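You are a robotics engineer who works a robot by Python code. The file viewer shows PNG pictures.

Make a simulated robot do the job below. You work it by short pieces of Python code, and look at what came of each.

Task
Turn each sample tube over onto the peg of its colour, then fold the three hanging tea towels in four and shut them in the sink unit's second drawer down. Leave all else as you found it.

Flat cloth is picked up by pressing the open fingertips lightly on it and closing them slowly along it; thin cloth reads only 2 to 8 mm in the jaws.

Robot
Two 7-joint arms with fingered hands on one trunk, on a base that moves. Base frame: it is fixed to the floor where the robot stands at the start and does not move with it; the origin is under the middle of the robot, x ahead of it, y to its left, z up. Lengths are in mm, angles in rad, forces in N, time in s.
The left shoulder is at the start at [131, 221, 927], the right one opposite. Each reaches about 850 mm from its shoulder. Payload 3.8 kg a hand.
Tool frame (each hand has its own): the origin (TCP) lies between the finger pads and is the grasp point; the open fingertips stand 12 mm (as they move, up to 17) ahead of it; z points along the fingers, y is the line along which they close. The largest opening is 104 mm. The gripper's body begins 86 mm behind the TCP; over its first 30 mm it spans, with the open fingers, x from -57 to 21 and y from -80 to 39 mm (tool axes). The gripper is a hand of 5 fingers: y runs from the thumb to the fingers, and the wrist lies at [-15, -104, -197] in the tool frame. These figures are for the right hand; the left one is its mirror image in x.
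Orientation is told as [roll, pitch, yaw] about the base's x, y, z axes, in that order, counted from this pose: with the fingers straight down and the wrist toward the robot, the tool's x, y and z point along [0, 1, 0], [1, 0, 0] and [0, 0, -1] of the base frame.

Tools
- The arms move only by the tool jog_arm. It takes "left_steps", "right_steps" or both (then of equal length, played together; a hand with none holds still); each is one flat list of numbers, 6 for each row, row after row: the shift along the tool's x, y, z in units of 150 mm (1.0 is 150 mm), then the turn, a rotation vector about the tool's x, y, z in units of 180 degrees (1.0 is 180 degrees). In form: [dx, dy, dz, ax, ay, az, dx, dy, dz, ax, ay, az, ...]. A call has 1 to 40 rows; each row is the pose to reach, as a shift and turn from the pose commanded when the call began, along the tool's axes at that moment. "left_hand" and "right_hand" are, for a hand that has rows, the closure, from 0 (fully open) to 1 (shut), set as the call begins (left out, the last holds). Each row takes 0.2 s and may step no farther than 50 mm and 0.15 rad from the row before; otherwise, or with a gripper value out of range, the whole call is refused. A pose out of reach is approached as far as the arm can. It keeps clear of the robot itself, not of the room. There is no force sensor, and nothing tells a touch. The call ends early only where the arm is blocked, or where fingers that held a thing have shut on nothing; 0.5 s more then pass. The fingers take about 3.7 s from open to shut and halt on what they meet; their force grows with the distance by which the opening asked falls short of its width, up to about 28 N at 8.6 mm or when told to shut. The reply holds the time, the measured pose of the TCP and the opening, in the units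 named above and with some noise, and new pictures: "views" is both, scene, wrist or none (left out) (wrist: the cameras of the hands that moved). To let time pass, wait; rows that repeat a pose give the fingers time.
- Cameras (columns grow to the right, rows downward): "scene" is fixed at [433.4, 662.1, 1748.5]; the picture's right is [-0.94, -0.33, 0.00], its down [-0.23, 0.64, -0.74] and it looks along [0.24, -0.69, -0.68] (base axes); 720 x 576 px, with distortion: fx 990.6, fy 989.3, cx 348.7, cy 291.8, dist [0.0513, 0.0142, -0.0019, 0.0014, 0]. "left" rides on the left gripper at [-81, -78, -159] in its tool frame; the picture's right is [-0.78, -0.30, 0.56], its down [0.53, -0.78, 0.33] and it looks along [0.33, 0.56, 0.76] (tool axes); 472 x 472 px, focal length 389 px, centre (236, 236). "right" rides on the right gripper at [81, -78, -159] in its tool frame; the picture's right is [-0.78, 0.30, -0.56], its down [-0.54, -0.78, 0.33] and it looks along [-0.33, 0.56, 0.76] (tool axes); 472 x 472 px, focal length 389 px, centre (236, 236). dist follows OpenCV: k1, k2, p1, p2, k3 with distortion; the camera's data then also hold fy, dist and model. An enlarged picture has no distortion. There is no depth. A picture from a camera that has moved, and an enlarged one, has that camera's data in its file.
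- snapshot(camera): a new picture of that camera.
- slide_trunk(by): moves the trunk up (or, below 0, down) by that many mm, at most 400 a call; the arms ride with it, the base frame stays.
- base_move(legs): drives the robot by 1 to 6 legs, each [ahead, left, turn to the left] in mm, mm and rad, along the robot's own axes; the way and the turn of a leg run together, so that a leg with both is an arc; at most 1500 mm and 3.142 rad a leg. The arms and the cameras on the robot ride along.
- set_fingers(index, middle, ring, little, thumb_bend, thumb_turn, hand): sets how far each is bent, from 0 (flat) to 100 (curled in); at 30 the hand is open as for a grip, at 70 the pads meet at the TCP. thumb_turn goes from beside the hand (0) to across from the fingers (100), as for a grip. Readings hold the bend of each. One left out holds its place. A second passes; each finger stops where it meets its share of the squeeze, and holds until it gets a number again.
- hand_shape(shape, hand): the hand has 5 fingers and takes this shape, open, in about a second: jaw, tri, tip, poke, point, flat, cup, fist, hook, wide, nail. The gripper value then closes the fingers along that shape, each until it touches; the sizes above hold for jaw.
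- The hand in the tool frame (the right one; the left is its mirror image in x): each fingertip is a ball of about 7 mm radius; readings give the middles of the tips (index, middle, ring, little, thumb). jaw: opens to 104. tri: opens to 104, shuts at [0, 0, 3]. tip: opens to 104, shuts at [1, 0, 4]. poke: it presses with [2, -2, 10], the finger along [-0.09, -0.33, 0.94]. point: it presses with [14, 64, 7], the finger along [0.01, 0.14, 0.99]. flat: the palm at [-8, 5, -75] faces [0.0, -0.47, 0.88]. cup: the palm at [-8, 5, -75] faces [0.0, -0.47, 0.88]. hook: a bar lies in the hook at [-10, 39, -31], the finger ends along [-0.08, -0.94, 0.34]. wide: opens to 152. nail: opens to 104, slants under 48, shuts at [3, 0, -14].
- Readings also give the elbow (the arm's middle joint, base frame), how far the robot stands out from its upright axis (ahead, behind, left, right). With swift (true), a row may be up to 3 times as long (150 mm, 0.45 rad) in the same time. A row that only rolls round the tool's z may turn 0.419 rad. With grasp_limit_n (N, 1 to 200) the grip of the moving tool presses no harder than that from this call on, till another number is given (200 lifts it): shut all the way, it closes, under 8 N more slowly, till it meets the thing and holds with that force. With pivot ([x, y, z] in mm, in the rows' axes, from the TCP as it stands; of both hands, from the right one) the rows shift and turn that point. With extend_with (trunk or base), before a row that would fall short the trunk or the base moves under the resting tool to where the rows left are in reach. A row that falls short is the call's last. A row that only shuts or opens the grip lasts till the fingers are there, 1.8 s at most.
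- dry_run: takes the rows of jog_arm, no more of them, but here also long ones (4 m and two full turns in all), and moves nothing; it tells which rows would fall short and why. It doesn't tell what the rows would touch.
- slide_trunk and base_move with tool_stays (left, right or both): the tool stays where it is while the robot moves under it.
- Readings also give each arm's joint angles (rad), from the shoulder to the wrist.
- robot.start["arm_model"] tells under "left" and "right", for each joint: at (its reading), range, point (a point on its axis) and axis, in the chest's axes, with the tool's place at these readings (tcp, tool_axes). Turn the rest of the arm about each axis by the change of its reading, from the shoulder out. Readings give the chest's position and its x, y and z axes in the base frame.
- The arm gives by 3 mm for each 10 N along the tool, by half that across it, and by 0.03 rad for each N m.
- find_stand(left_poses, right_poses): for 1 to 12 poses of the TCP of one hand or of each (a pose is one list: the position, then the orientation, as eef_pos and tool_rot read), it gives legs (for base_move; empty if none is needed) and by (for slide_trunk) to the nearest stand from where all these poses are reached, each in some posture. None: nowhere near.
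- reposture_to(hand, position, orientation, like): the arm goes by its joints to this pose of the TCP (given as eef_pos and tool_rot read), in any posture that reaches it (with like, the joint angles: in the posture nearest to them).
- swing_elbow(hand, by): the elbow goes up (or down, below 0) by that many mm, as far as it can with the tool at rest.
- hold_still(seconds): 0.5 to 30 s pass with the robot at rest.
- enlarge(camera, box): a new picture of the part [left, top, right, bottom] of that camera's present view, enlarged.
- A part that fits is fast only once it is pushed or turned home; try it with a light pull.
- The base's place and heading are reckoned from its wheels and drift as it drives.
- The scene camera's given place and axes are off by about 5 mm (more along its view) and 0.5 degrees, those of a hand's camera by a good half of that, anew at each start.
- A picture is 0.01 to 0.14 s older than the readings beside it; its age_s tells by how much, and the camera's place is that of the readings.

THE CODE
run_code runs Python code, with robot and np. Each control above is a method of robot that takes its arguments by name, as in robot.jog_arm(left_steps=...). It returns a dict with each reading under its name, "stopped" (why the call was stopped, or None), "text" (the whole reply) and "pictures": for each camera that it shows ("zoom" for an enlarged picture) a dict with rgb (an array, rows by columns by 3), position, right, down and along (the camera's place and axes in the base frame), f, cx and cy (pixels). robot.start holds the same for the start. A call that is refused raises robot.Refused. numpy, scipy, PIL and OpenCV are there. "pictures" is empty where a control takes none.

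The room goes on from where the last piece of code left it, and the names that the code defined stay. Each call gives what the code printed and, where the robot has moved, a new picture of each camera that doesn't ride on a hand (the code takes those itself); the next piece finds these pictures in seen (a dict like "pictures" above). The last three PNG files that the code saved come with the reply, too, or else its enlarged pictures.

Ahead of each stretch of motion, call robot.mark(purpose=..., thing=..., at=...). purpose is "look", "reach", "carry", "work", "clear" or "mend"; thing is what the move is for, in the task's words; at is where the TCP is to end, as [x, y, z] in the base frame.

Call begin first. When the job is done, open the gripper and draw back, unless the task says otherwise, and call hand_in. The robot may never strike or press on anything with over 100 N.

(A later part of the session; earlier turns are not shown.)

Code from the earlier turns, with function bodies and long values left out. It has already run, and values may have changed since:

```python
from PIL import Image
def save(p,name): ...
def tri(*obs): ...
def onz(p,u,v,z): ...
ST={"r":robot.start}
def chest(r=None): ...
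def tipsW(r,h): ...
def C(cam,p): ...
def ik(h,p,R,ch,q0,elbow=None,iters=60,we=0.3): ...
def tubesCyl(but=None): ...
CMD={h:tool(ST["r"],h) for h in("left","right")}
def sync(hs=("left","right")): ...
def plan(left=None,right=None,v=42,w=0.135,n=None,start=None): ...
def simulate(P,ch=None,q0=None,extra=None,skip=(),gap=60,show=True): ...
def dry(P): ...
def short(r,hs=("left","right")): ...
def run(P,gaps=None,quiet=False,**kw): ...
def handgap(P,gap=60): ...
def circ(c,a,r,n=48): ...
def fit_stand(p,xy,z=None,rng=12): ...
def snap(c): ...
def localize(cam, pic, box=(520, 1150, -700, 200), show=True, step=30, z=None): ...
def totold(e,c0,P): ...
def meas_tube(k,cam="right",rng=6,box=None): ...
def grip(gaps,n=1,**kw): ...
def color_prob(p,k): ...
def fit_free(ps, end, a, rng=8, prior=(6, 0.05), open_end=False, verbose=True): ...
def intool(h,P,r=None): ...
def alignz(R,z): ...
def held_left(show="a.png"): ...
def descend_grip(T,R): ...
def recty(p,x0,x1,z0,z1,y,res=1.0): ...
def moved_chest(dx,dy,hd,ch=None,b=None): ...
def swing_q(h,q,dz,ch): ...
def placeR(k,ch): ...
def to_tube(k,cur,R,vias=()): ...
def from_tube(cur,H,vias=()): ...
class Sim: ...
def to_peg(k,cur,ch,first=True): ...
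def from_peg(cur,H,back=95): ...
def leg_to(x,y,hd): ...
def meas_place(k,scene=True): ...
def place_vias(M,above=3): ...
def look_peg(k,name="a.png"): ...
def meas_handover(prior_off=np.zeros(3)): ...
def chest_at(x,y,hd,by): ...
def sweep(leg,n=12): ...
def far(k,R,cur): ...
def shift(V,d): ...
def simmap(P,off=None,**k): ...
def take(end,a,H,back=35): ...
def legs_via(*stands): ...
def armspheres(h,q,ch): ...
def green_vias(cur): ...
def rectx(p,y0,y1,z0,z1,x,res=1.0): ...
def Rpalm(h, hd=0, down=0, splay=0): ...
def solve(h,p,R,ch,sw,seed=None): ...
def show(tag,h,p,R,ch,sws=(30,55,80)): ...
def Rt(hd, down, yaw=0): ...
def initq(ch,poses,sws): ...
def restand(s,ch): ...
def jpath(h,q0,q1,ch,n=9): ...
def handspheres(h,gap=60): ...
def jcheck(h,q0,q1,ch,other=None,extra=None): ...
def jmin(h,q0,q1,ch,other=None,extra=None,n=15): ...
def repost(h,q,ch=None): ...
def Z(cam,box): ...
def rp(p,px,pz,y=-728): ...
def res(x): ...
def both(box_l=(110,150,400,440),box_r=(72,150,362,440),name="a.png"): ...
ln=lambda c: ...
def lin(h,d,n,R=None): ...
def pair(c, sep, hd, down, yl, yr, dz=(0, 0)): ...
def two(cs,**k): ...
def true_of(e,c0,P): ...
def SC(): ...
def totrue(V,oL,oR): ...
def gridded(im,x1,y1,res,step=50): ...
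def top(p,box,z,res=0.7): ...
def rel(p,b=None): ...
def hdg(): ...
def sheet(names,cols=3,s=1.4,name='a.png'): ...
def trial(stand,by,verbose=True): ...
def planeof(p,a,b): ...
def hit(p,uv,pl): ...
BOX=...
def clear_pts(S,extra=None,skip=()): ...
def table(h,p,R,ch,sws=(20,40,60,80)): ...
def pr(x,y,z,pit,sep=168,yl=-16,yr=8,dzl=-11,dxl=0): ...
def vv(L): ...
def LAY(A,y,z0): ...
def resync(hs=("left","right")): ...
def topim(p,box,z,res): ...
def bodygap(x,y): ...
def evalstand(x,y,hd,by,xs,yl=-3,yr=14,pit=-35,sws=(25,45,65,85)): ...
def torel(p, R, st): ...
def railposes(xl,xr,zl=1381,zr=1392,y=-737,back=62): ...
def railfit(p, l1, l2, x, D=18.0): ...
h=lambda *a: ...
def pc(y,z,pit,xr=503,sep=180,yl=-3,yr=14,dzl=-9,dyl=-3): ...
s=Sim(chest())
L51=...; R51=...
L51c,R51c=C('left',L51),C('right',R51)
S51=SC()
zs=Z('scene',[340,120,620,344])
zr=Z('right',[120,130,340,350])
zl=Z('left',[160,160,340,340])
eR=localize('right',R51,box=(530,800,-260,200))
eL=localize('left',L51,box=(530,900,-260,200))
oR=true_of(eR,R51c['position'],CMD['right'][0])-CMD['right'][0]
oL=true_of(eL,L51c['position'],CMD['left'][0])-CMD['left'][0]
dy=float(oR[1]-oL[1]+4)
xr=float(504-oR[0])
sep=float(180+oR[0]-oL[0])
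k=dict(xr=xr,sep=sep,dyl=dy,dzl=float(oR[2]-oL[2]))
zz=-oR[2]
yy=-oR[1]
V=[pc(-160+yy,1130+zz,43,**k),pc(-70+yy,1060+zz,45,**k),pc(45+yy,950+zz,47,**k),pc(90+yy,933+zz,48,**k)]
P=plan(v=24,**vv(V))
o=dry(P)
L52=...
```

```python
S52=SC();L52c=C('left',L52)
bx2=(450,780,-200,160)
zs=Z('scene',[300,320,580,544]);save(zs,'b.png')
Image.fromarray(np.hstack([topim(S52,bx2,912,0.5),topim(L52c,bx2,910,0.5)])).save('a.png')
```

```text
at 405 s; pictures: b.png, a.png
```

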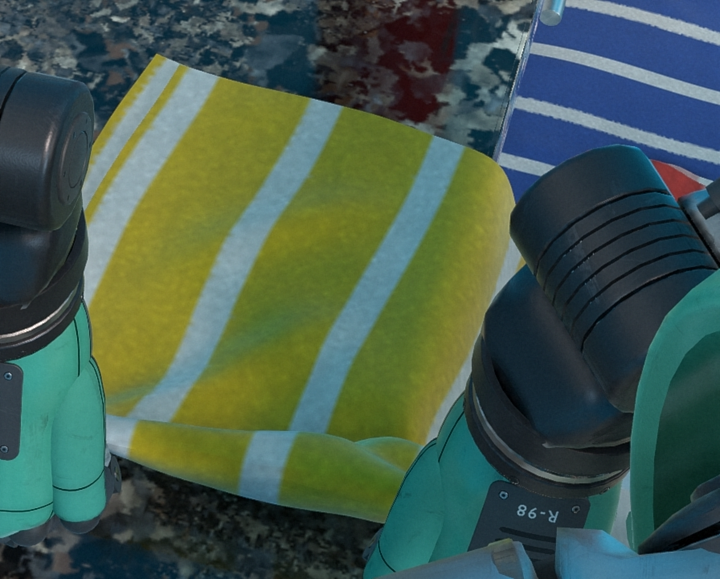

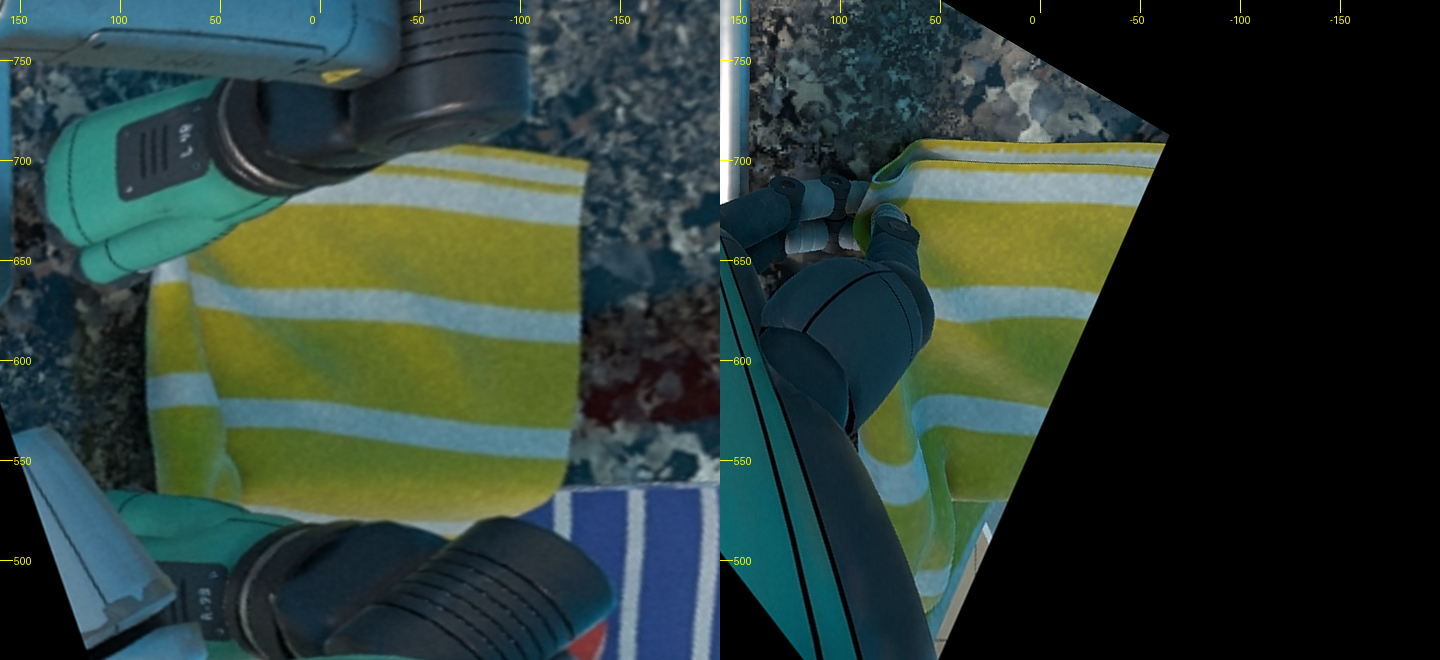

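```python
P=plan(v=12,left=[(CMD["left"][0]+[5,29,2],CMD["left"][1])],right=[(CMD["right"][0]+[5,11,-2],CMD["right"][1])]);simulate(P,gap=0,extra=tubesCyl(None));o=dry(P)
if "every row" in o["text"]:
    r=run(P);L53=snap('left');S53=SC()
    Image.fromarray(np.hstack([topim(S53,bx2,912,0.5),topim(C('left',L53),bx2,910,0.5)])).save('a.png')
```

```text
left 4 rows; hand (2, 'slab:15', 0) arm (138, 'wallcab:6', 3) err 0.0 jm 0.48 q [ 0.38  1.42 -0.75  2.03 -1.84  1.2  -0.03] elbow [ 657.  483. 1250.]
right 4 rows; hand (16, 'slab:18', 3) arm (206, 'slab:13', 3) err 0.0 jm 0.28 q [ 1.07 -0.13 -1.62  1.58  0.87 -1.5  -1.  ] elbow [ 211.  -47. 1158.]
DRY: every row is in reach
t 406.2 stopped None chest [185.9, 277.7, 1303.0] base [195.7, 256.5, -0.998]
   left [684.1, 115.3, 933.8] [0.054, 0.73, 1.571] gap 3.8 elb [656.9, 483.1, 1251.0] q [0.38, 1.421, -0.756, 2.033, -1.836, 1.208, -0.031]
   right [506.2, 97.1, 936.3] [-0.246, 0.729, 1.572] gap 0.0 elb [209.2, -49.0, 1158.0] q [1.066, -0.12, -1.623, 1.595, 0.869, -1.494, -1.004]
at 406 s; pictures: scene, left.png, a.png
```

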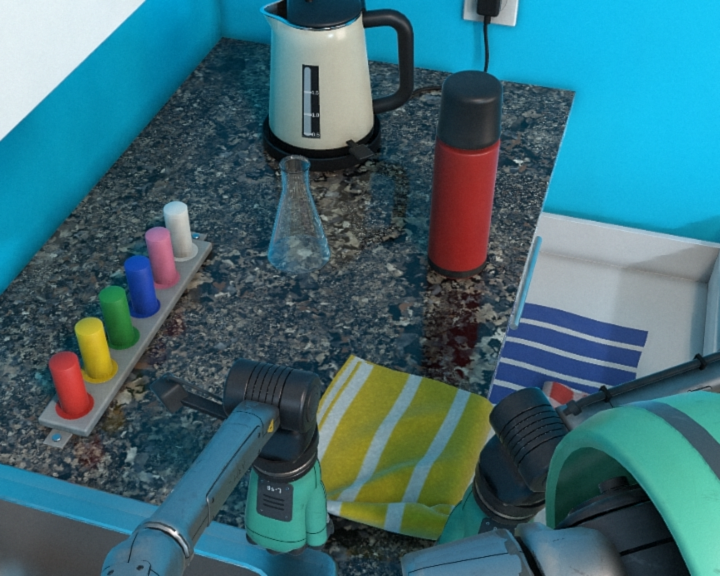

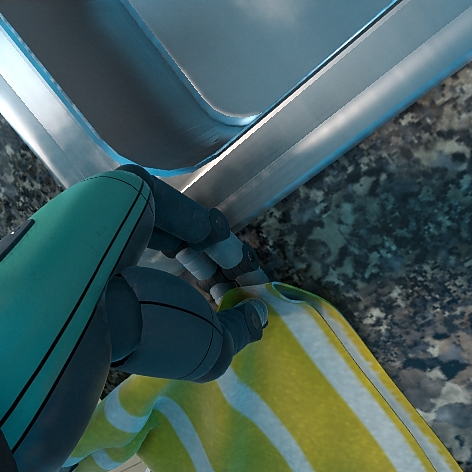

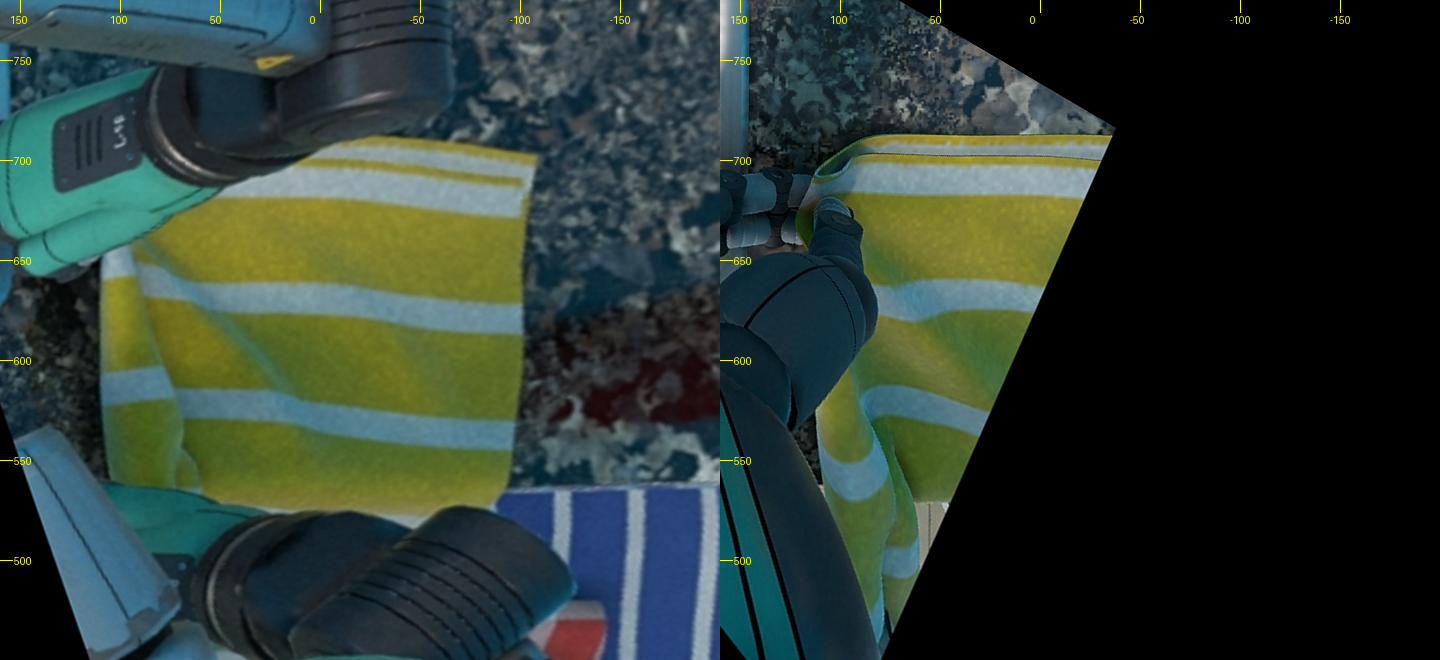

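```python
robot.mark(purpose="clear",thing="yellow tea towel",at=[500.,130.,1000.])
r=run({"left":lin("left",(0,1,4),5),"right":lin("right",(0,6,-2),5)},gaps={"left":24,"right":26},quiet=True);print(r["left_finger_gap"],r["right_finger_gap"])
if min(r["left_finger_gap"],r["right_finger_gap"])<17: r=grip({"left":24,"right":26})
V={"left":[(CMD["left"][0]+[0,24,14],CMD["left"][1],12),(CMD["left"][0]+[0,26,66],CMD["left"][1])],
   "right":[(CMD["right"][0]+[0,26,8],CMD["right"][1],12),(CMD["right"][0]+[-6,30,66],CMD["right"][1])]}
P=plan(v=14,**V);simulate(P,gap=24,extra=tubesCyl(None));o=dry(P)
if "every row" in o["text"]:
    r=run(P);L54=snap('left');R54=snap('right');S54=SC()
```

```text
24.3 27.2
left 8 rows; hand (3, 'slab:15', 0) arm (101, 'wallcab:6', 7) err 0.0 jm 0.34 q [ 0.41  1.68 -0.7   2.17 -1.62  1.18 -0.06] elbow [ 648.  508. 1322.]
right 8 rows; hand (11, 'slab:18', 0) arm (206, 'slab:13', 0) err 0.0 jm 0.2 q [ 1.12 -0.2  -1.55  1.68  0.92 -1.65 -0.92] elbow [ 230.  -38. 1175.]
DRY: every row is in reach
t 410.0 stopped None chest [185.8, 277.9, 1302.4] base [195.7, 256.5, -0.998]
   left [684.7, 142.4, 1004.3] [0.054, 0.73, 1.571] gap 24.3 elb [648.0, 508.1, 1322.0] q [0.414, 1.677, -0.695, 2.175, -1.614, 1.187, -0.059]
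   right [500.5, 132.8, 1000.9] [-0.248, 0.729, 1.57] gap 27.2 elb [229.0, -39.1, 1174.0] q [1.115, -0.195, -1.541, 1.688, 0.925, -1.653, -0.916]
at 410 s; pictures: scene, left.png, right.png
```

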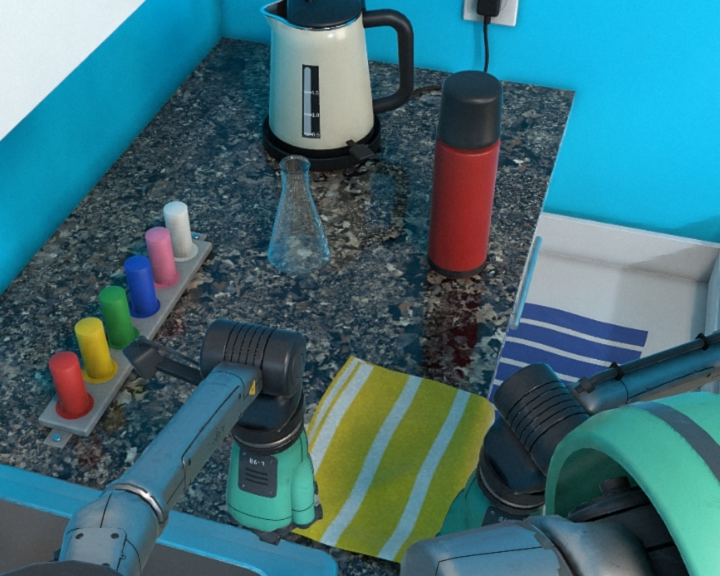

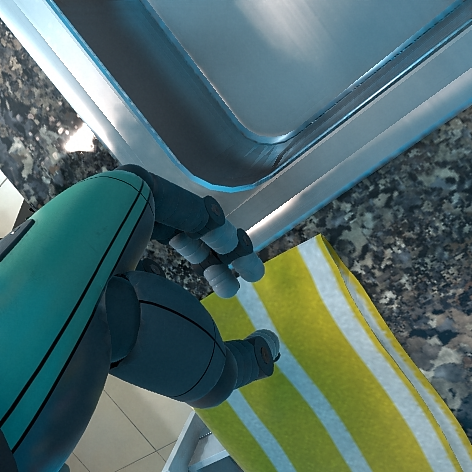

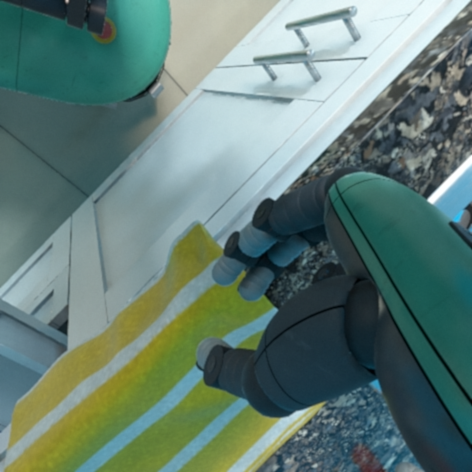

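```python
for k_ in ("dfront","dfwall","dhandle"): b=list(BOX[k_]);b[0]+=9;b[1]+=9;BOX[k_]=tuple(b)
def trunk_sim(s,st,b0,b1):
    cur=dict(s.cur)
    for h in s.q:
        p,R=cur[h];q=s.q[h]
        for t in np.linspace(0,1,8)[1:]: q,e=ik(h,p+[0,0,(b1-b0)*t],R,chest_at(*st,b0+(b1-b0)*t),q)
        s.q[h]=q
    restand(s,chest_at(*st,b1))
def sweepq(qq,legs,n=8):
    keep=ST["r"];t=dict(keep)
    for h in qq: t[h+"_joint angles"]=qq[h]
    ST["r"]=t;sw=sweep(legs[0],n);ST["r"]=keep;return sw
for STP in [(-110,-180,0),(-110,-130,0)]:
  for pit,yl in ((-20,-20),(-12,-15)):
    print("==",STP,pit,yl)
    tl=torel((440,112,1045),Rt(0,pit+8,yl),STP);tr=torel((440,-85,1050),Rt(0,-22,12),STP);print(tl[0],tr[0])
    s=Sim(chest());P=s.go("ready",gap=50,but=None,left=[((720,60,1060),Rt(-75,25,-8)),tl],right=[((520,20,1060),Rt(-75,20,12)),tr]);print(handgap(P,50));dry(P)
    print(min(x[3] for x in sweepq(s.q,legs_via(STP))))
    restand(s,chest_at(*STP,330));trunk_sim(s,STP,330,150)
    s.go("pinch",gap=50,but="all",left=[((508,103,866),Rt(0,pit,yl))],right=[((515,-72,870),Rt(0,-28,10))])
    s.go("lift",gap=0,but="all",**vv([pr(499,-72,975,6,yl=-18,sep=175),pr(497,-72,1128,6,sep=175),pr(425,-130,1125,10,sep=175)]))
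```

```text
== (-110, -180, 0) -20 -20
[ 739.18  -47.45 1045.  ] [ 573.63 -154.23 1050.  ]
ready: left 12 rows; hand (63, 'slab:15', 0) arm (101, 'wallcab:6', 0) err 0.0 jm 0.03 q [ 0.19  1.22 -0.58  1.95 -2.83  0.33  0.79] elbow [ 643.  473. 1193.]
right 12 rows; hand (66, 'slab:18', 0) arm (151, 'slab:13', 11) err 0.0 jm 0.21 q [ 1.48  0.05 -2.14  1.57  0.02 -1.3  -1.12] elbow [ 188. -112. 1253.]
(90, 0)
DRY: every row is in reach
(72, 'slab:16')
  stand: {'left': (array([ 440.,  109., 1042.]), (319, 'slab:13'), (131, 'slab:14')), 'right': (array([ 441.,  -88., 1047.]), (256, 'towels:6'), (131, 'slab:14'))}
  stand: {'left': (array([440., 109., 862.]), (264, 'slab:13'), (84, 'slab:15')), 'right': (array([441., -88., 867.]), (113, 'dfront:13'), (80, 'slab:15'))}
pinch: left 3 rows; hand (26, 'slab:28', 2) arm (203, 'slab:13', 2) err 0.0 jm 0.03 q [ 0.24  1.   -0.38  1.88 -2.83  0.28  0.53] elbow [ -8. 281. 945.]
right 3 rows; hand (21, 'cab:15', 2) arm (97, 'dfront:13', 2) err 0.0 jm 0.37 q [ 1.57 -0.03 -2.1   1.38 -0.07 -1.29 -1.13] elbow [ 238. -367. 1042.]
lift: left 11 rows; hand (14, 'slab:15', 0) arm (202, 'slab:13', 0) err 0.0 jm 0.11 q [ 1.21  1.12 -0.49  2.21 -1.85  1.55  0.63] elbow [  88.  298. 1060.]
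right 11 rows; hand (7, 'slab:15', 0) arm (119, 'dfront:13', 0) err 0.0 jm 0.4 q [ 2.06  0.32 -1.41  1.86  1.19 -1.58 -1.75] elbow [ 226. -466. 1202.]
== (-110, -180, 0) -12 -15
[ 739.18  -47.45 1045.  ] [ 573.63 -154.23 1050.  ]
ready: left 12 rows; hand (63, 'slab:15', 0) arm (101, 'wallcab:6', 0) err 0.0 jm 0.2 q [ 0.36  1.26 -0.71  2.   -2.66  0.53  0.79] elbow [ 653.  463. 1206.]
right 12 rows; hand (66, 'slab:18', 0) arm (151, 'slab:13', 11) err 0.0 jm 0.21 q [ 1.48  0.05 -2.14  1.57  0.02 -1.3  -1.12] elbow [ 188. -112. 1253.]
(89, 0)
DRY: every row is in reach
(72, 'slab:16')
  stand: {'left': (array([ 440.,  109., 1042.]), (329, 'slab:13'), (133, 'slab:15')), 'right': (array([ 441.,  -88., 1047.]), (256, 'towels:6'), (131, 'slab:14'))}
  stand: {'left': (array([440., 109., 862.]), (259, 'slab:13'), (84, 'slab:28')), 'right': (array([441., -88., 867.]), (113, 'dfront:13'), (80, 'slab:15'))}
pinch: left 3 rows; hand (22, 'slab:28', 2) arm (200, 'slab:13', 2) err 0.0 jm 0.03 q [ 0.39  1.11 -0.55  1.94 -2.83  0.48  0.76] elbow [ 10. 295. 974.]
right 3 rows; hand (21, 'cab:15', 2) arm (97, 'dfront:13', 2) err 0.0 jm 0.37 q [ 1.57 -0.03 -2.1   1.38 -0.07 -1.29 -1.13] elbow [ 238. -367. 1042.]
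lift: left 11 rows; hand (14, 'slab:15', 0) arm (201, 'slab:13', 0) err 0.0 jm 0.17 q [ 1.26  1.15 -0.54  2.21 -1.83  1.51  0.64] elbow [  83.  302. 1069.]
right 11 rows; hand (7, 'slab:15', 0) arm (119, 'dfront:13', 0) err 0.0 jm 0.4 q [ 2.06  0.32 -1.41  1.86  1.19 -1.58 -1.75] elbow [ 226. -466. 1202.]
== (-110, -130, 0) -20 -20
[ 697.17  -74.55 1045.  ] [ 531.61 -181.32 1050.  ]
ready: left 12 rows; hand (63, 'slab:15', 0) arm (101, 'wallcab:6', 0) err 0.1 jm 0.03 q [ 0.15  1.03 -0.5   2.   -2.83  0.5   0.63] elbow [ 622.  457. 1143.]
right 12 rows; hand (66, 'slab:18', 0) arm (177, 'slab:13', 11) err 0.0 jm 0.21 q [ 1.5   0.2  -2.16  1.7  -0.05 -1.3  -1.11] elbow [ 149. -136. 1260.]
(90, 0)
DRY: every row is in reach
(72, 'slab:16')
  stand: {'left': (array([ 440.,  109., 1042.]), (319, 'slab:13'), (131, 'slab:14')), 'right': (array([ 441.,  -88., 1047.]), (260, 'towels:6'), (131, 'slab:14'))}
  stand: {'left': (array([440., 109., 862.]), (264, 'slab:13'), (84, 'slab:15')), 'right': (array([441., -88., 867.]), (113, 'dfront:13'), (80, 'slab:15'))}
pinch: left 3 rows; hand (26, 'slab:28', 2) arm (203, 'slab:13', 2) err 0.0 jm 0.03 q [ 0.23  0.78 -0.33  1.92 -2.83  0.43  0.34] elbow [ -8. 290. 897.]
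right 3 rows; hand (21, 'cab:15', 2) arm (97, 'dfront:13', 2) err 0.0 jm 0.44 q [ 1.59  0.13 -2.11  1.53 -0.14 -1.3  -1.11] elbow [ 242. -363. 1048.]
lift: left 11 rows; hand (14, 'slab:15', 0) arm (202, 'slab:13', 0) err 0.0 jm 0.09 q [ 1.18  0.8  -0.43  2.22 -2.07  1.78  0.67] elbow [ 147.  292. 1017.]
right 11 rows; hand (7, 'slab:15', 0) arm (119, 'dfront:13', 0) err 0.0 jm 0.49 q [ 2.13  0.5  -1.48  1.98  1.26 -1.51 -1.77] elbow [ 205. -465. 1213.]
== (-110, -130, 0) -12 -15
[ 697.17  -74.55 1045.  ] [ 531.61 -181.32 1050.  ]
ready: left 12 rows; hand (63, 'slab:15', 0) arm (101, 'wallcab:6', 0) err 0.0 jm 0.1 q [ 0.38  1.11 -0.72  2.04 -2.76  0.68  0.81] elbow [ 646.  441. 1173.]
right 12 rows; hand (66, 'slab:18', 0) arm (177, 'slab:13', 11) err 0.0 jm 0.21 q [ 1.5   0.2  -2.16  1.7  -0.05 -1.3  -1.11] elbow [ 149. -136. 1260.]
(89, 0)
DRY: every row is in reach
(73, 'slab:16')
  stand: {'left': (array([ 440.,  109., 1042.]), (329, 'slab:13'), (133, 'slab:15')), 'right': (array([ 441.,  -88., 1047.]), (260, 'towels:6'), (131, 'slab:14'))}
  stand: {'left': (array([440., 109., 862.]), (259, 'slab:13'), (84, 'slab:28')), 'right': (array([441., -88., 867.]), (113, 'dfront:13'), (80, 'slab:15'))}
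pinch: left 3 rows; hand (22, 'slab:28', 2) arm (200, 'slab:13', 2) err 2.2 jm 0.03 q [ 0.3   0.8  -0.37  1.98 -2.83  0.66  0.48] elbow [  6. 294. 904.]
right 3 rows; hand (21, 'cab:15', 2) arm (97, 'dfront:13', 2) err 0.0 jm 0.44 q [ 1.59  0.13 -2.11  1.53 -0.14 -1.3  -1.11] elbow [ 242. -363. 1048.]
lift: left 11 rows; hand (14, 'slab:15', 0) arm (201, 'slab:13', 0) err 0.0 jm 0.13 q [ 1.18  0.8  -0.43  2.22 -2.06  1.78  0.68] elbow [ 147.  293. 1018.]
right 11 rows; hand (7, 'slab:15', 0) arm (119, 'dfront:13', 0) err 0.0 jm 0.49 q [ 2.13  0.5  -1.48  1.98  1.26 -1.51 -1.77] elbow [ 205. -465. 1213.]
at 411 s; pictures: scene
```

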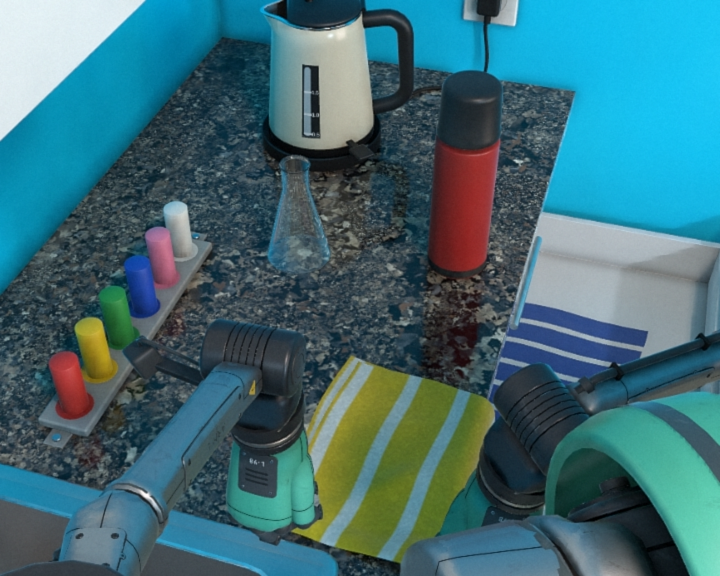

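```python
STP=(-115,-160,0)
tl=torel((435,112,1045),Rt(0,-4,-18),STP);tr=torel((435,-85,1050),Rt(0,-22,12),STP)
s=Sim(chest());P=s.go("ready",gap=50,but=None,left=[((712,55,1060),Rt(-75,25,-8)),tl],right=[((515,15,1060),Rt(-75,20,12)),tr]);print(handgap(P,50));o=dry(P)
if "every row" in o["text"]:
    robot.mark(purpose="reach",thing="yellow tea towel's side edge",at=[512.,-72.,870.])
    r=run(P,gaps={"left":54,"right":46})
    legs=legs_via(STP);sw=sweep(legs[0],10);print(sw, [round(np.hypot(a[0]-227,a[1]+86)) for a in sw])
    if not r["stopped"] and min(x[3][0] for x in sw)>50:
        r=robot.base_move(legs=legs);ST["r"]=r;short(r);sync()
        L55=snap('left');R55=snap('right')
        if not r["stopped"]:
            r=robot.slide_trunk(by=-180);ST["r"]=r;short(r);sync()
            L56=snap('left');R56=snap('right');sheet(['L55','R55','L56','R56'],2,1.5)
```

```text
ready: left 12 rows; hand (63, 'slab:15', 0) arm (101, 'wallcab:6', 0) err 0.0 jm 0.25 q [ 0.36  1.22 -0.7   2.   -2.61  0.54  0.7 ] elbow [ 651.  458. 1198.]
right 12 rows; hand (66, 'slab:18', 0) arm (161, 'slab:13', 11) err 0.0 jm 0.21 q [ 1.48  0.11 -2.14  1.62 -0.01 -1.3  -1.12] elbow [ 172. -122. 1255.]
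(89, 0)
DRY: every row is in reach
t 414.0 stopped None chest [185.8, 277.6, 1301.9] base [195.7, 256.5, -0.998]
   left [722.2, -58.3, 1044.6] [-2.836, 1.508, -1.007] gap 53.8 elb [651.0, 458.2, 1196.0] q [0.351, 1.218, -0.686, 2.009, -2.597, 0.546, 0.684]
   right [555.9, -165.8, 1049.9] [2.932, 1.187, -0.997] gap 45.1 elb [156.0, -127.0, 1230.0] q [1.389, 0.169, -2.033, 1.632, -0.089, -1.299, -1.227]
[(196, 256, -57, (73, 'slab:16')), (143, 228, -51, (73, 'slab:16')), (93, 195, -44, (74, 'slab:16')), (47, 155, -38, (77, 'slab:16')), (6, 111, -32, (77, 'slab:16')), (-30, 63, -25, (77, 'slab:16')), (-60, 11, -19, (78, 'slab:13')), (-85, -44, -13, (85, 'slab:14')), (-103, -101, -6, (100, 'slab:15')), (-115, -160, 0, (124, 'slab:15'))] [343, 325, 311, 301, 296, 297, 303, 315, 330, 350]
t 417.8 stopped None chest [-150.0, -183.0, 1301.9] base [-124.7, -183.0, 0.01]
   left [419.5, 92.0, 1044.2] [-2.843, 1.508, -0.003] gap 53.8 elb [-54.9, 305.9, 1197.0] q [0.351, 1.218, -0.686, 2.009, -2.597, 0.546, 0.684]
   right [422.3, -105.2, 1049.3] [2.93, 1.189, 0.011] gap 45.1 elb [176.0, -423.9, 1228.9] q [1.388, 0.168, -2.033, 1.628, -0.089, -1.297, -1.227]
t 420.7 stopped None chest [-103.8, -183.2, 1117.5] base [-124.8, -182.8, 0.01]
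   left [419.2, 91.7, 866.2] [-2.766, 1.506, 0.072] gap 53.8 elb [-76.1, 277.1, 940.0] q [-0.035, 0.962, -0.052, 2.187, -2.513, 0.731, 0.318]
   right [421.3, -106.3, 871.2] [2.939, 1.19, 0.016] gap 45.1 elb [177.1, -458.9, 949.1] q [1.168, 0.297, -1.662, 1.796, -0.354, -1.365, -1.588]
at 421 s; pictures: scene, left.png, right.png, a.png
```

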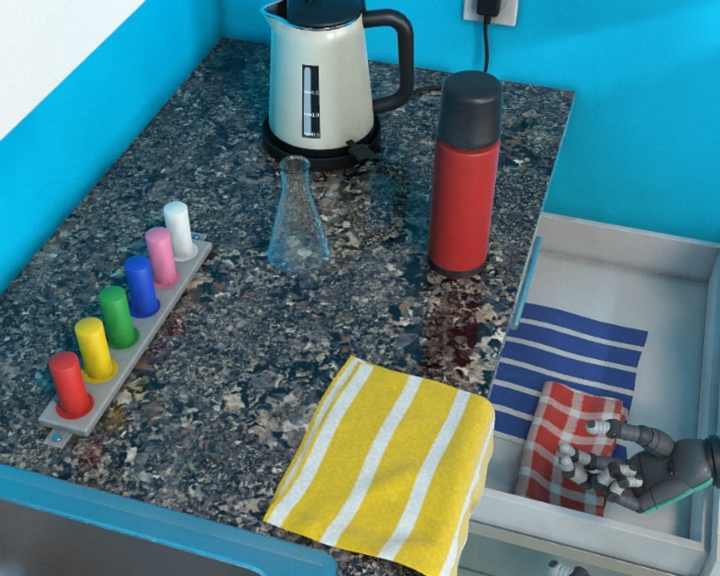

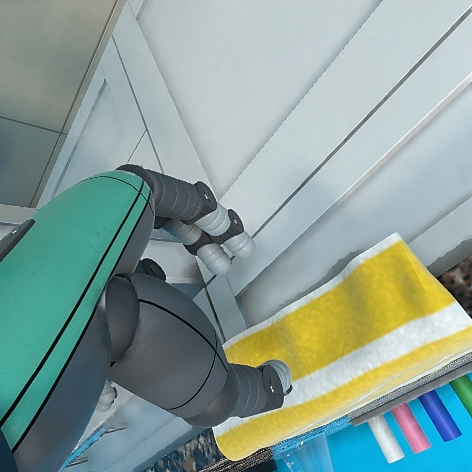

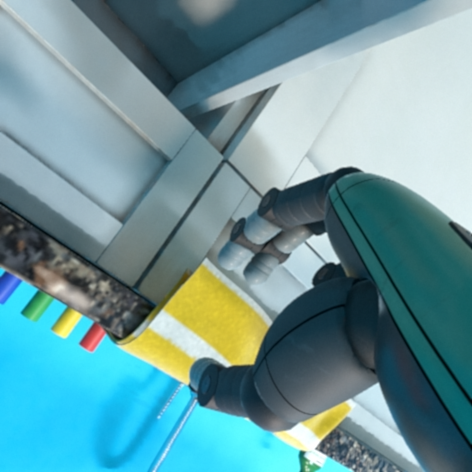

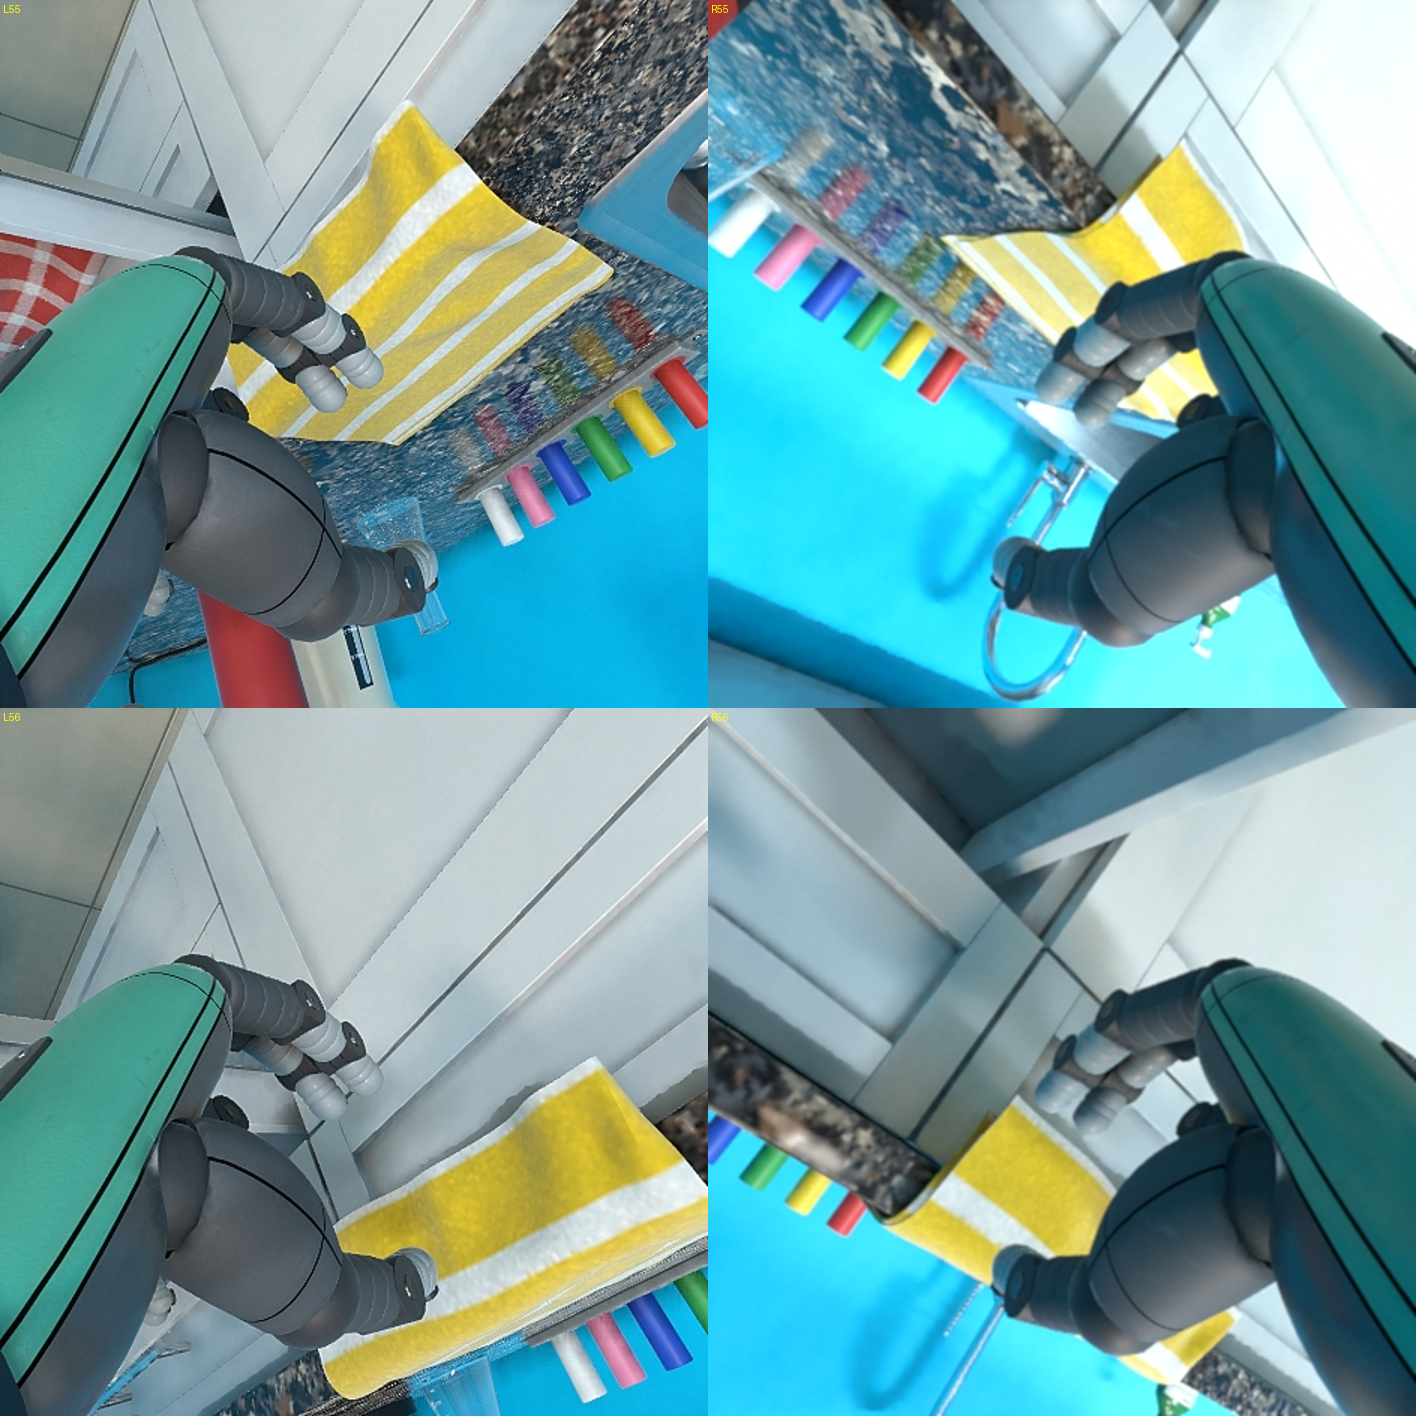

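```python
L55c,L56c,R55c,R56c=C('left',L55),C('left',L56),C('right',R55),C('right',R56)
zl=Z('left',[300,210,472,382]);zr=Z('right',[100,230,250,380]);sheet([zl,zr],2,2,'a.png')
Image.fromarray(np.asarray(R55['rgb']).astype(np.uint8)[60:180,240:360]).resize((720,720),Image.BICUBIC).save('b.png')
print('fold',tri((L55c,271.3,67.3),(L56c,397,232)))
print('UN',tri((R55c,318,91.3),(R56c,206,258)),'LN',tri((R55c,302,104),(R56c,187,269)))
print('J1 right',tri((R55c,(1182-708)/1.5,52/1.5),(R56c,226,159)))
Image.fromarray(np.vstack([rectx(L56c,-140,180,800,940,518,0.4),rectx(R56c,-140,180,800,940,520,0.4)])).save('c.png')
```

```text
fold (array([503.78, 143.35, 849.95]), [2.5, 2.5])
UN (array([520.66, -82.2 , 836.99]), [0.7, 0.7]) LN (array([530.95, -83.77, 850.9 ]), [0.3, 0.3])
J1 right (array([586.64, -88.35, 736.29]), [0.1, 0.1])
at 421 s; pictures: a.png, b.png, c.png
```

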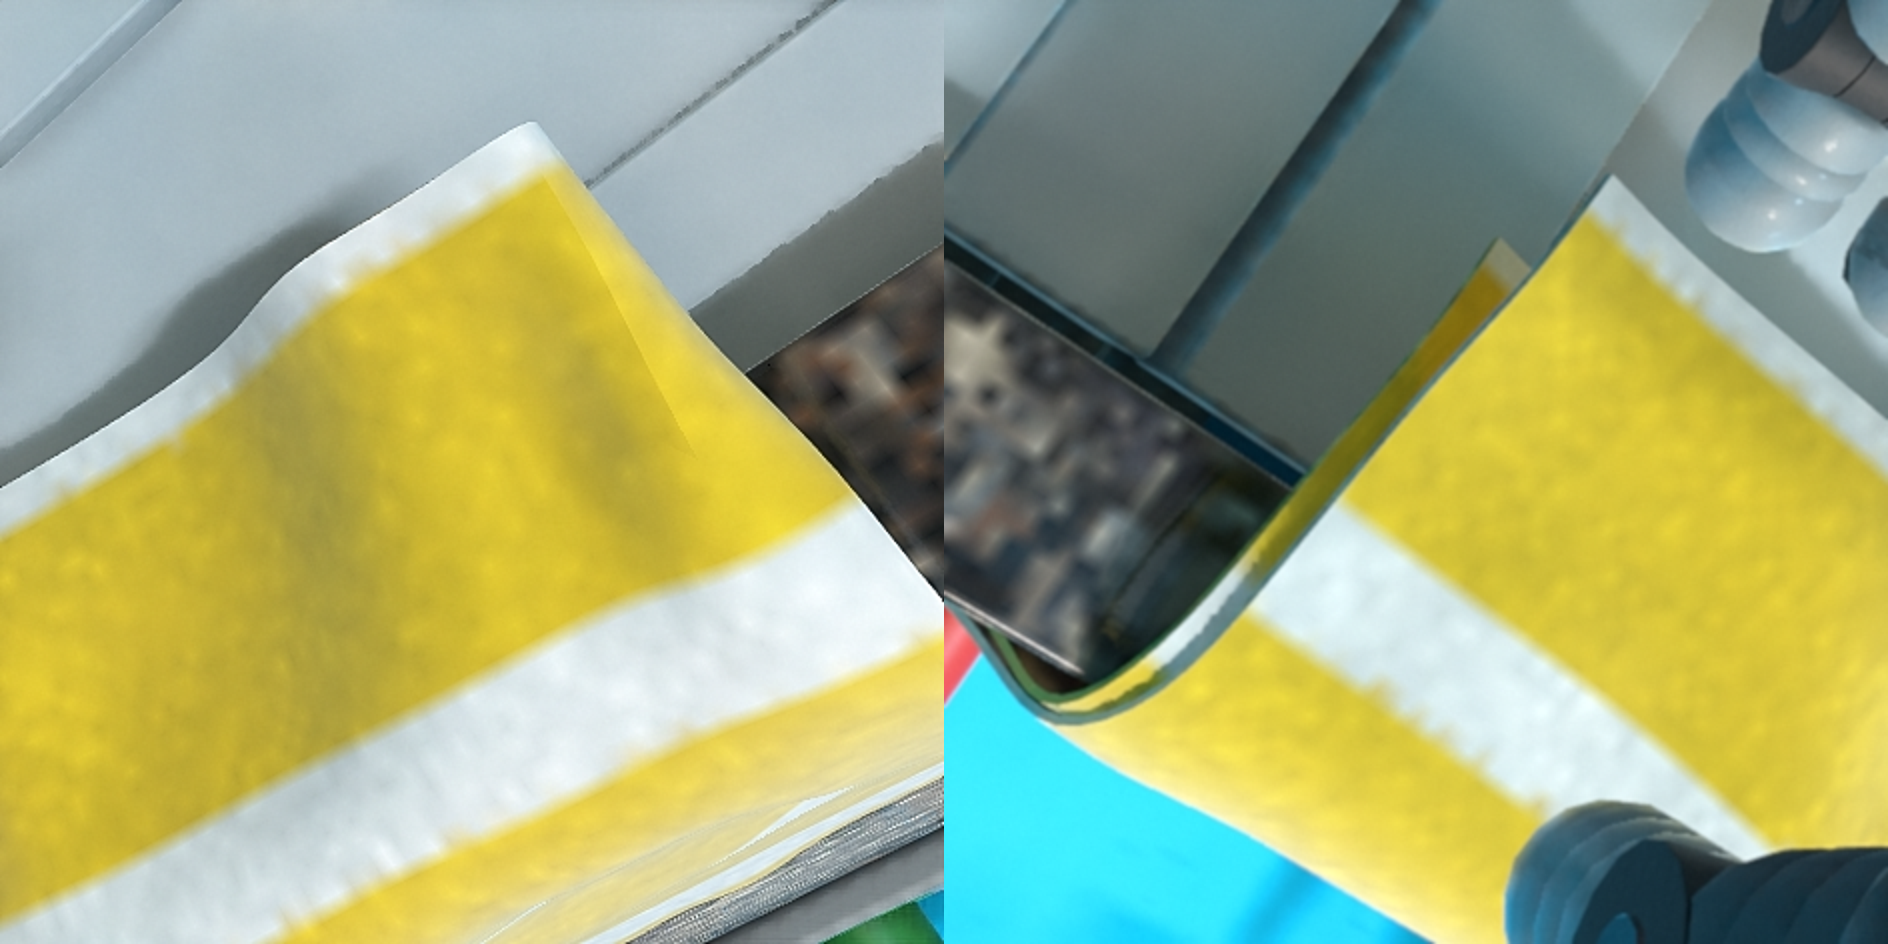

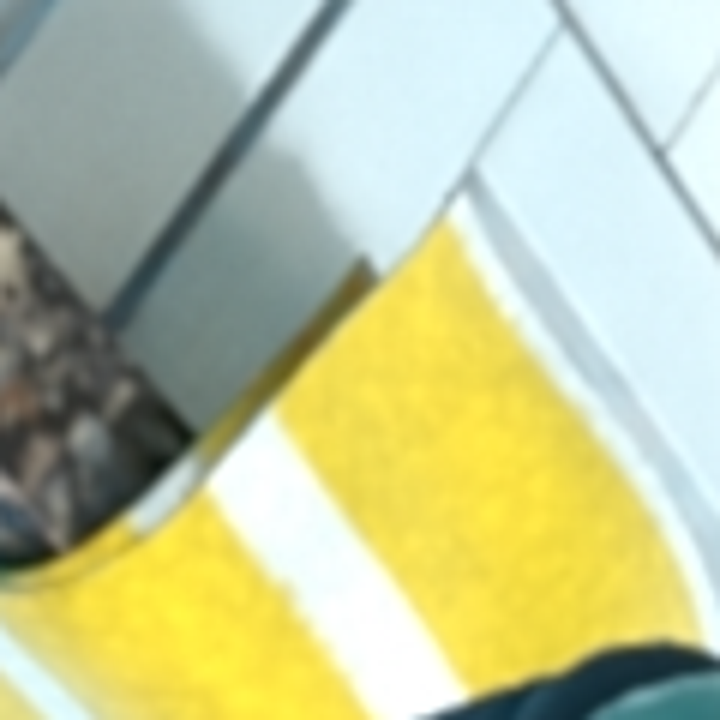

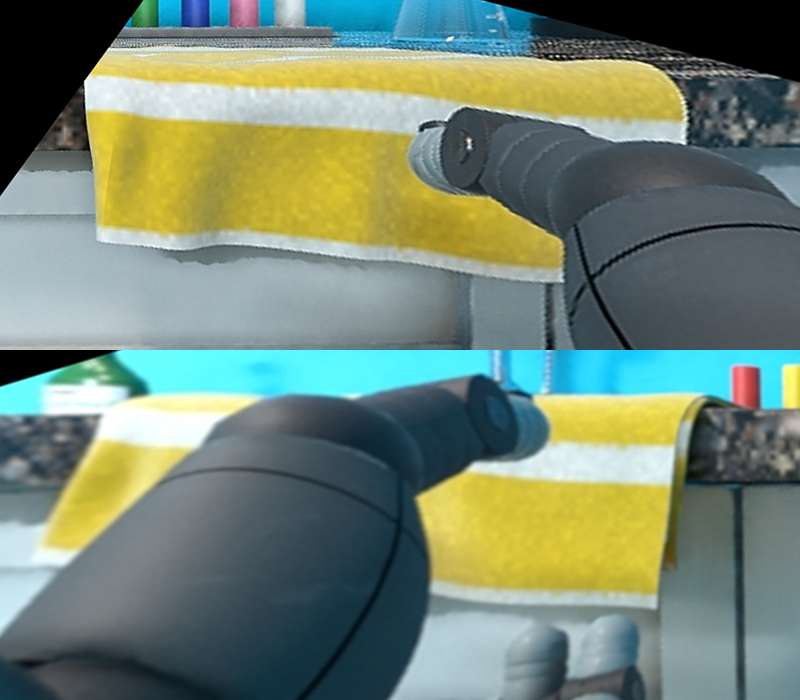

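```python
def facefit(pa,pb,ybox,x0):
    best=[]
    for x in np.arange(x0-16,x0+16,1.):
        a=rectx(pa,*ybox,884,906,x,0.5).astype(float).mean(2);b=rectx(pb,*ybox,884,906,x,0.5).astype(float).mean(2)
        m=(a>1)&(b>1)
        if m.sum()<300: continue
        best.append((np.corrcoef(a[m],b[m])[0,1].round(2),x))
    return sorted(best)[::-1][:3]
print(facefit(R55c,R56c,(-190,-110),536),facefit(L55c,L56c,(145,175),524))
Image.fromarray(np.vstack([np.hstack([rectx(p,80,200,840,930,524,0.25),rectx(q,-200,-40,820,930,537,0.3056)[:360]]) for p,q in((L55c,R55c),(L56c,R56c))])).save('a.png')
for pit,yl in((-24,-24),(-22,-28),(-20,-22),(-18,-20),(-15,-20)):
    Rl=Rt(0,pit,yl);P=plan(left=[((490,120,858),Rl),((514,116,866),Rl)],v=24);print(pit,yl,end=' ');simulate(P,gap=54);dry(P)
```

```text
[(np.float64(0.27), np.float64(543.0)), (np.float64(0.27), np.float64(542.0)), (np.float64(0.24), np.float64(541.0))] [(np.float64(0.31), np.float64(522.0)), (np.float64(0.3), np.float64(534.0)), (np.float64(0.29), np.float64(523.0))]
-24 -24 left 6 rows; hand (21, 'cab:15', 5) arm (195, 'slab:13', 5) err 0.0 jm 0.35 q [ 0.38  0.98 -0.48  1.7  -2.34  0.12 -0.01] elbow [ -9. 274. 946.]
DRY: every row is in reach
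-22 -28 left 6 rows; hand (22, 'cab:15', 5) arm (189, 'slab:13', 5) err 0.0 jm 0.37 q [ 0.59  1.13 -0.76  1.68 -2.03  0.05 -0.18] elbow [  7. 295. 988.]
DRY: every row is in reach
-20 -22 left 6 rows; hand (21, 'slab:28', 5) arm (195, 'slab:13', 5) err 0.0 jm 0.35 q [ 0.35  0.94 -0.4   1.74 -2.35  0.26  0.01] elbow [-13. 268. 936.]
DRY: every row is in reach
-18 -20 left 6 rows; hand (20, 'slab:28', 5) arm (195, 'slab:13', 5) err 0.0 jm 0.35 q [ 0.32  0.9  -0.34  1.77 -2.41  0.35  0.06] elbow [-15. 261. 926.]
DRY: every row is in reach
-15 -20 left 6 rows; hand (18, 'slab:28', 5) arm (193, 'slab:13', 5) err 0.0 jm 0.36 q [ 0.34  0.91 -0.33  1.78 -2.37  0.42  0.05] elbow [-13. 263. 929.]
DRY: every row is in reach
at 421 s; pictures: scene, a.png
```

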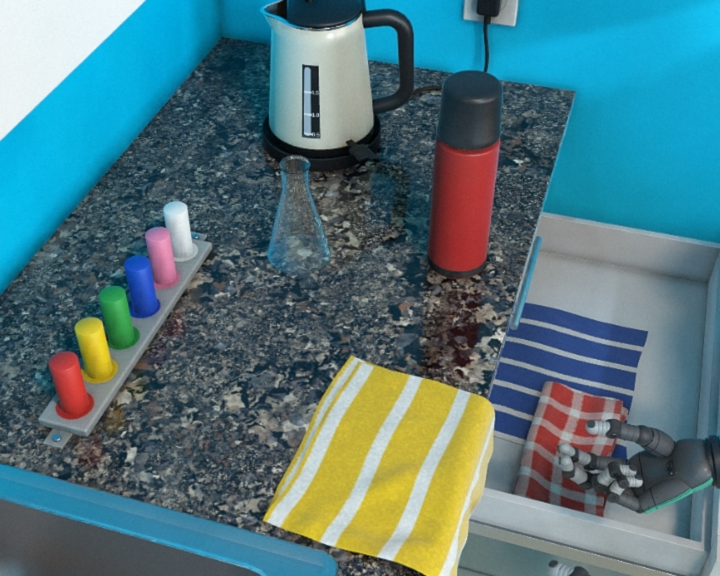

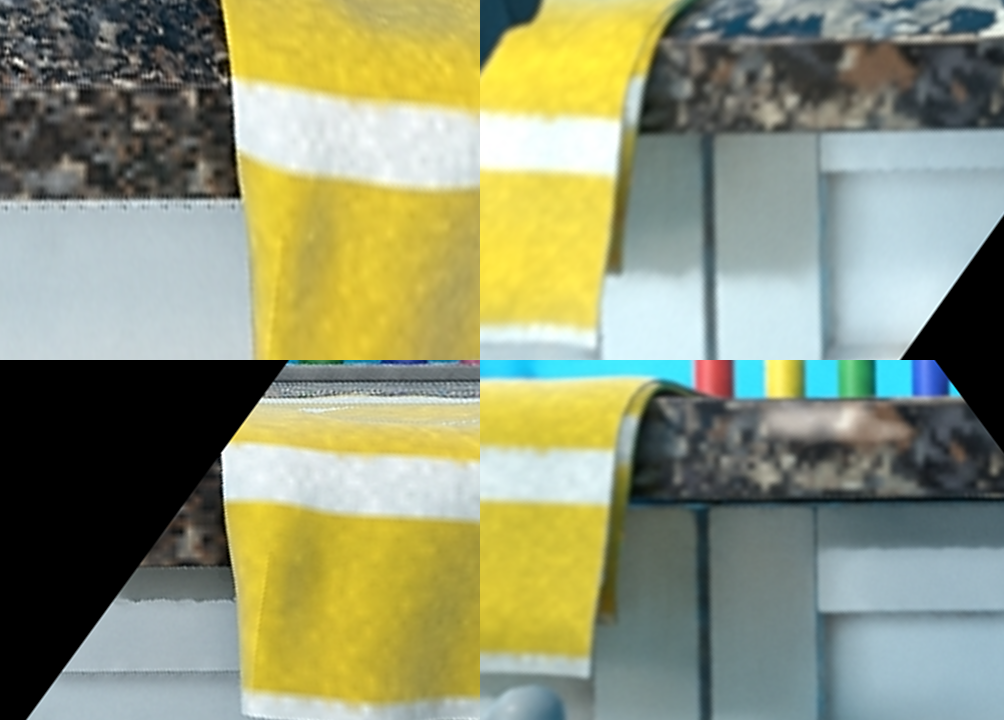

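```python
Rl=Rt(0,-20,-20);Rr=Rt(0,-28,8)
P=plan(left=[((488,121,857),Rl),((513,116,859),Rl,6),((515,116,867),Rl)],right=[((490,-64,850),Rr),((525,-57,851),Rr,6),((527,-57,867),Rr)],v=24)
simulate(P,gap=50);print(handgap(P,50));o=dry(P)
if "every row" in o["text"]:
    r=run(P);print(tipsW(r,'left')[[0,1,4]],tipsW(r,'right')[[0,1,4]])
    a,b=both((150,190,380,420),(100,200,330,430),name='a.png')
```

```text
left 7 rows; hand (19, 'slab:28', 6) arm (196, 'slab:13', 6) err 0.0 jm 0.34 q [ 0.32  0.89 -0.34  1.75 -2.44  0.3   0.06] elbow [-16. 259. 924.]
right 7 rows; hand (9, 'cab:15', 6) arm (76, 'dfront:13', 3) err 0.0 jm 0.36 q [ 1.21 -0.03 -1.62  1.15 -0.43 -1.13 -1.45] elbow [ 185. -363.  958.]
(88, 6)
DRY: every row is in reach
t 422.5 stopped None chest [-103.2, -183.1, 1117.3] base [-124.8, -182.8, 0.01]
   left [514.9, 115.6, 865.2] [-2.805, 1.22, -0.009] gap 53.8 elb [-17.0, 255.9, 919.8] q [0.305, 0.871, -0.325, 1.754, -2.435, 0.307, 0.042]
   right [527.5, -56.1, 866.0] [2.999, 1.082, 0.0] gap 45.1 elb [183.9, -362.1, 955.0] q [1.196, -0.033, -1.607, 1.148, -0.445, -1.126, -1.457]
[[531.91 121.97 835.09]
 [527.35 105.89 834.12]
 [505.4  114.79 898.57]] [[546.4  -63.89 842.3 ]
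 [543.95 -46.16 840.2 ]
 [515.34 -55.24 894.19]]
at 423 s; pictures: scene, a.png
```

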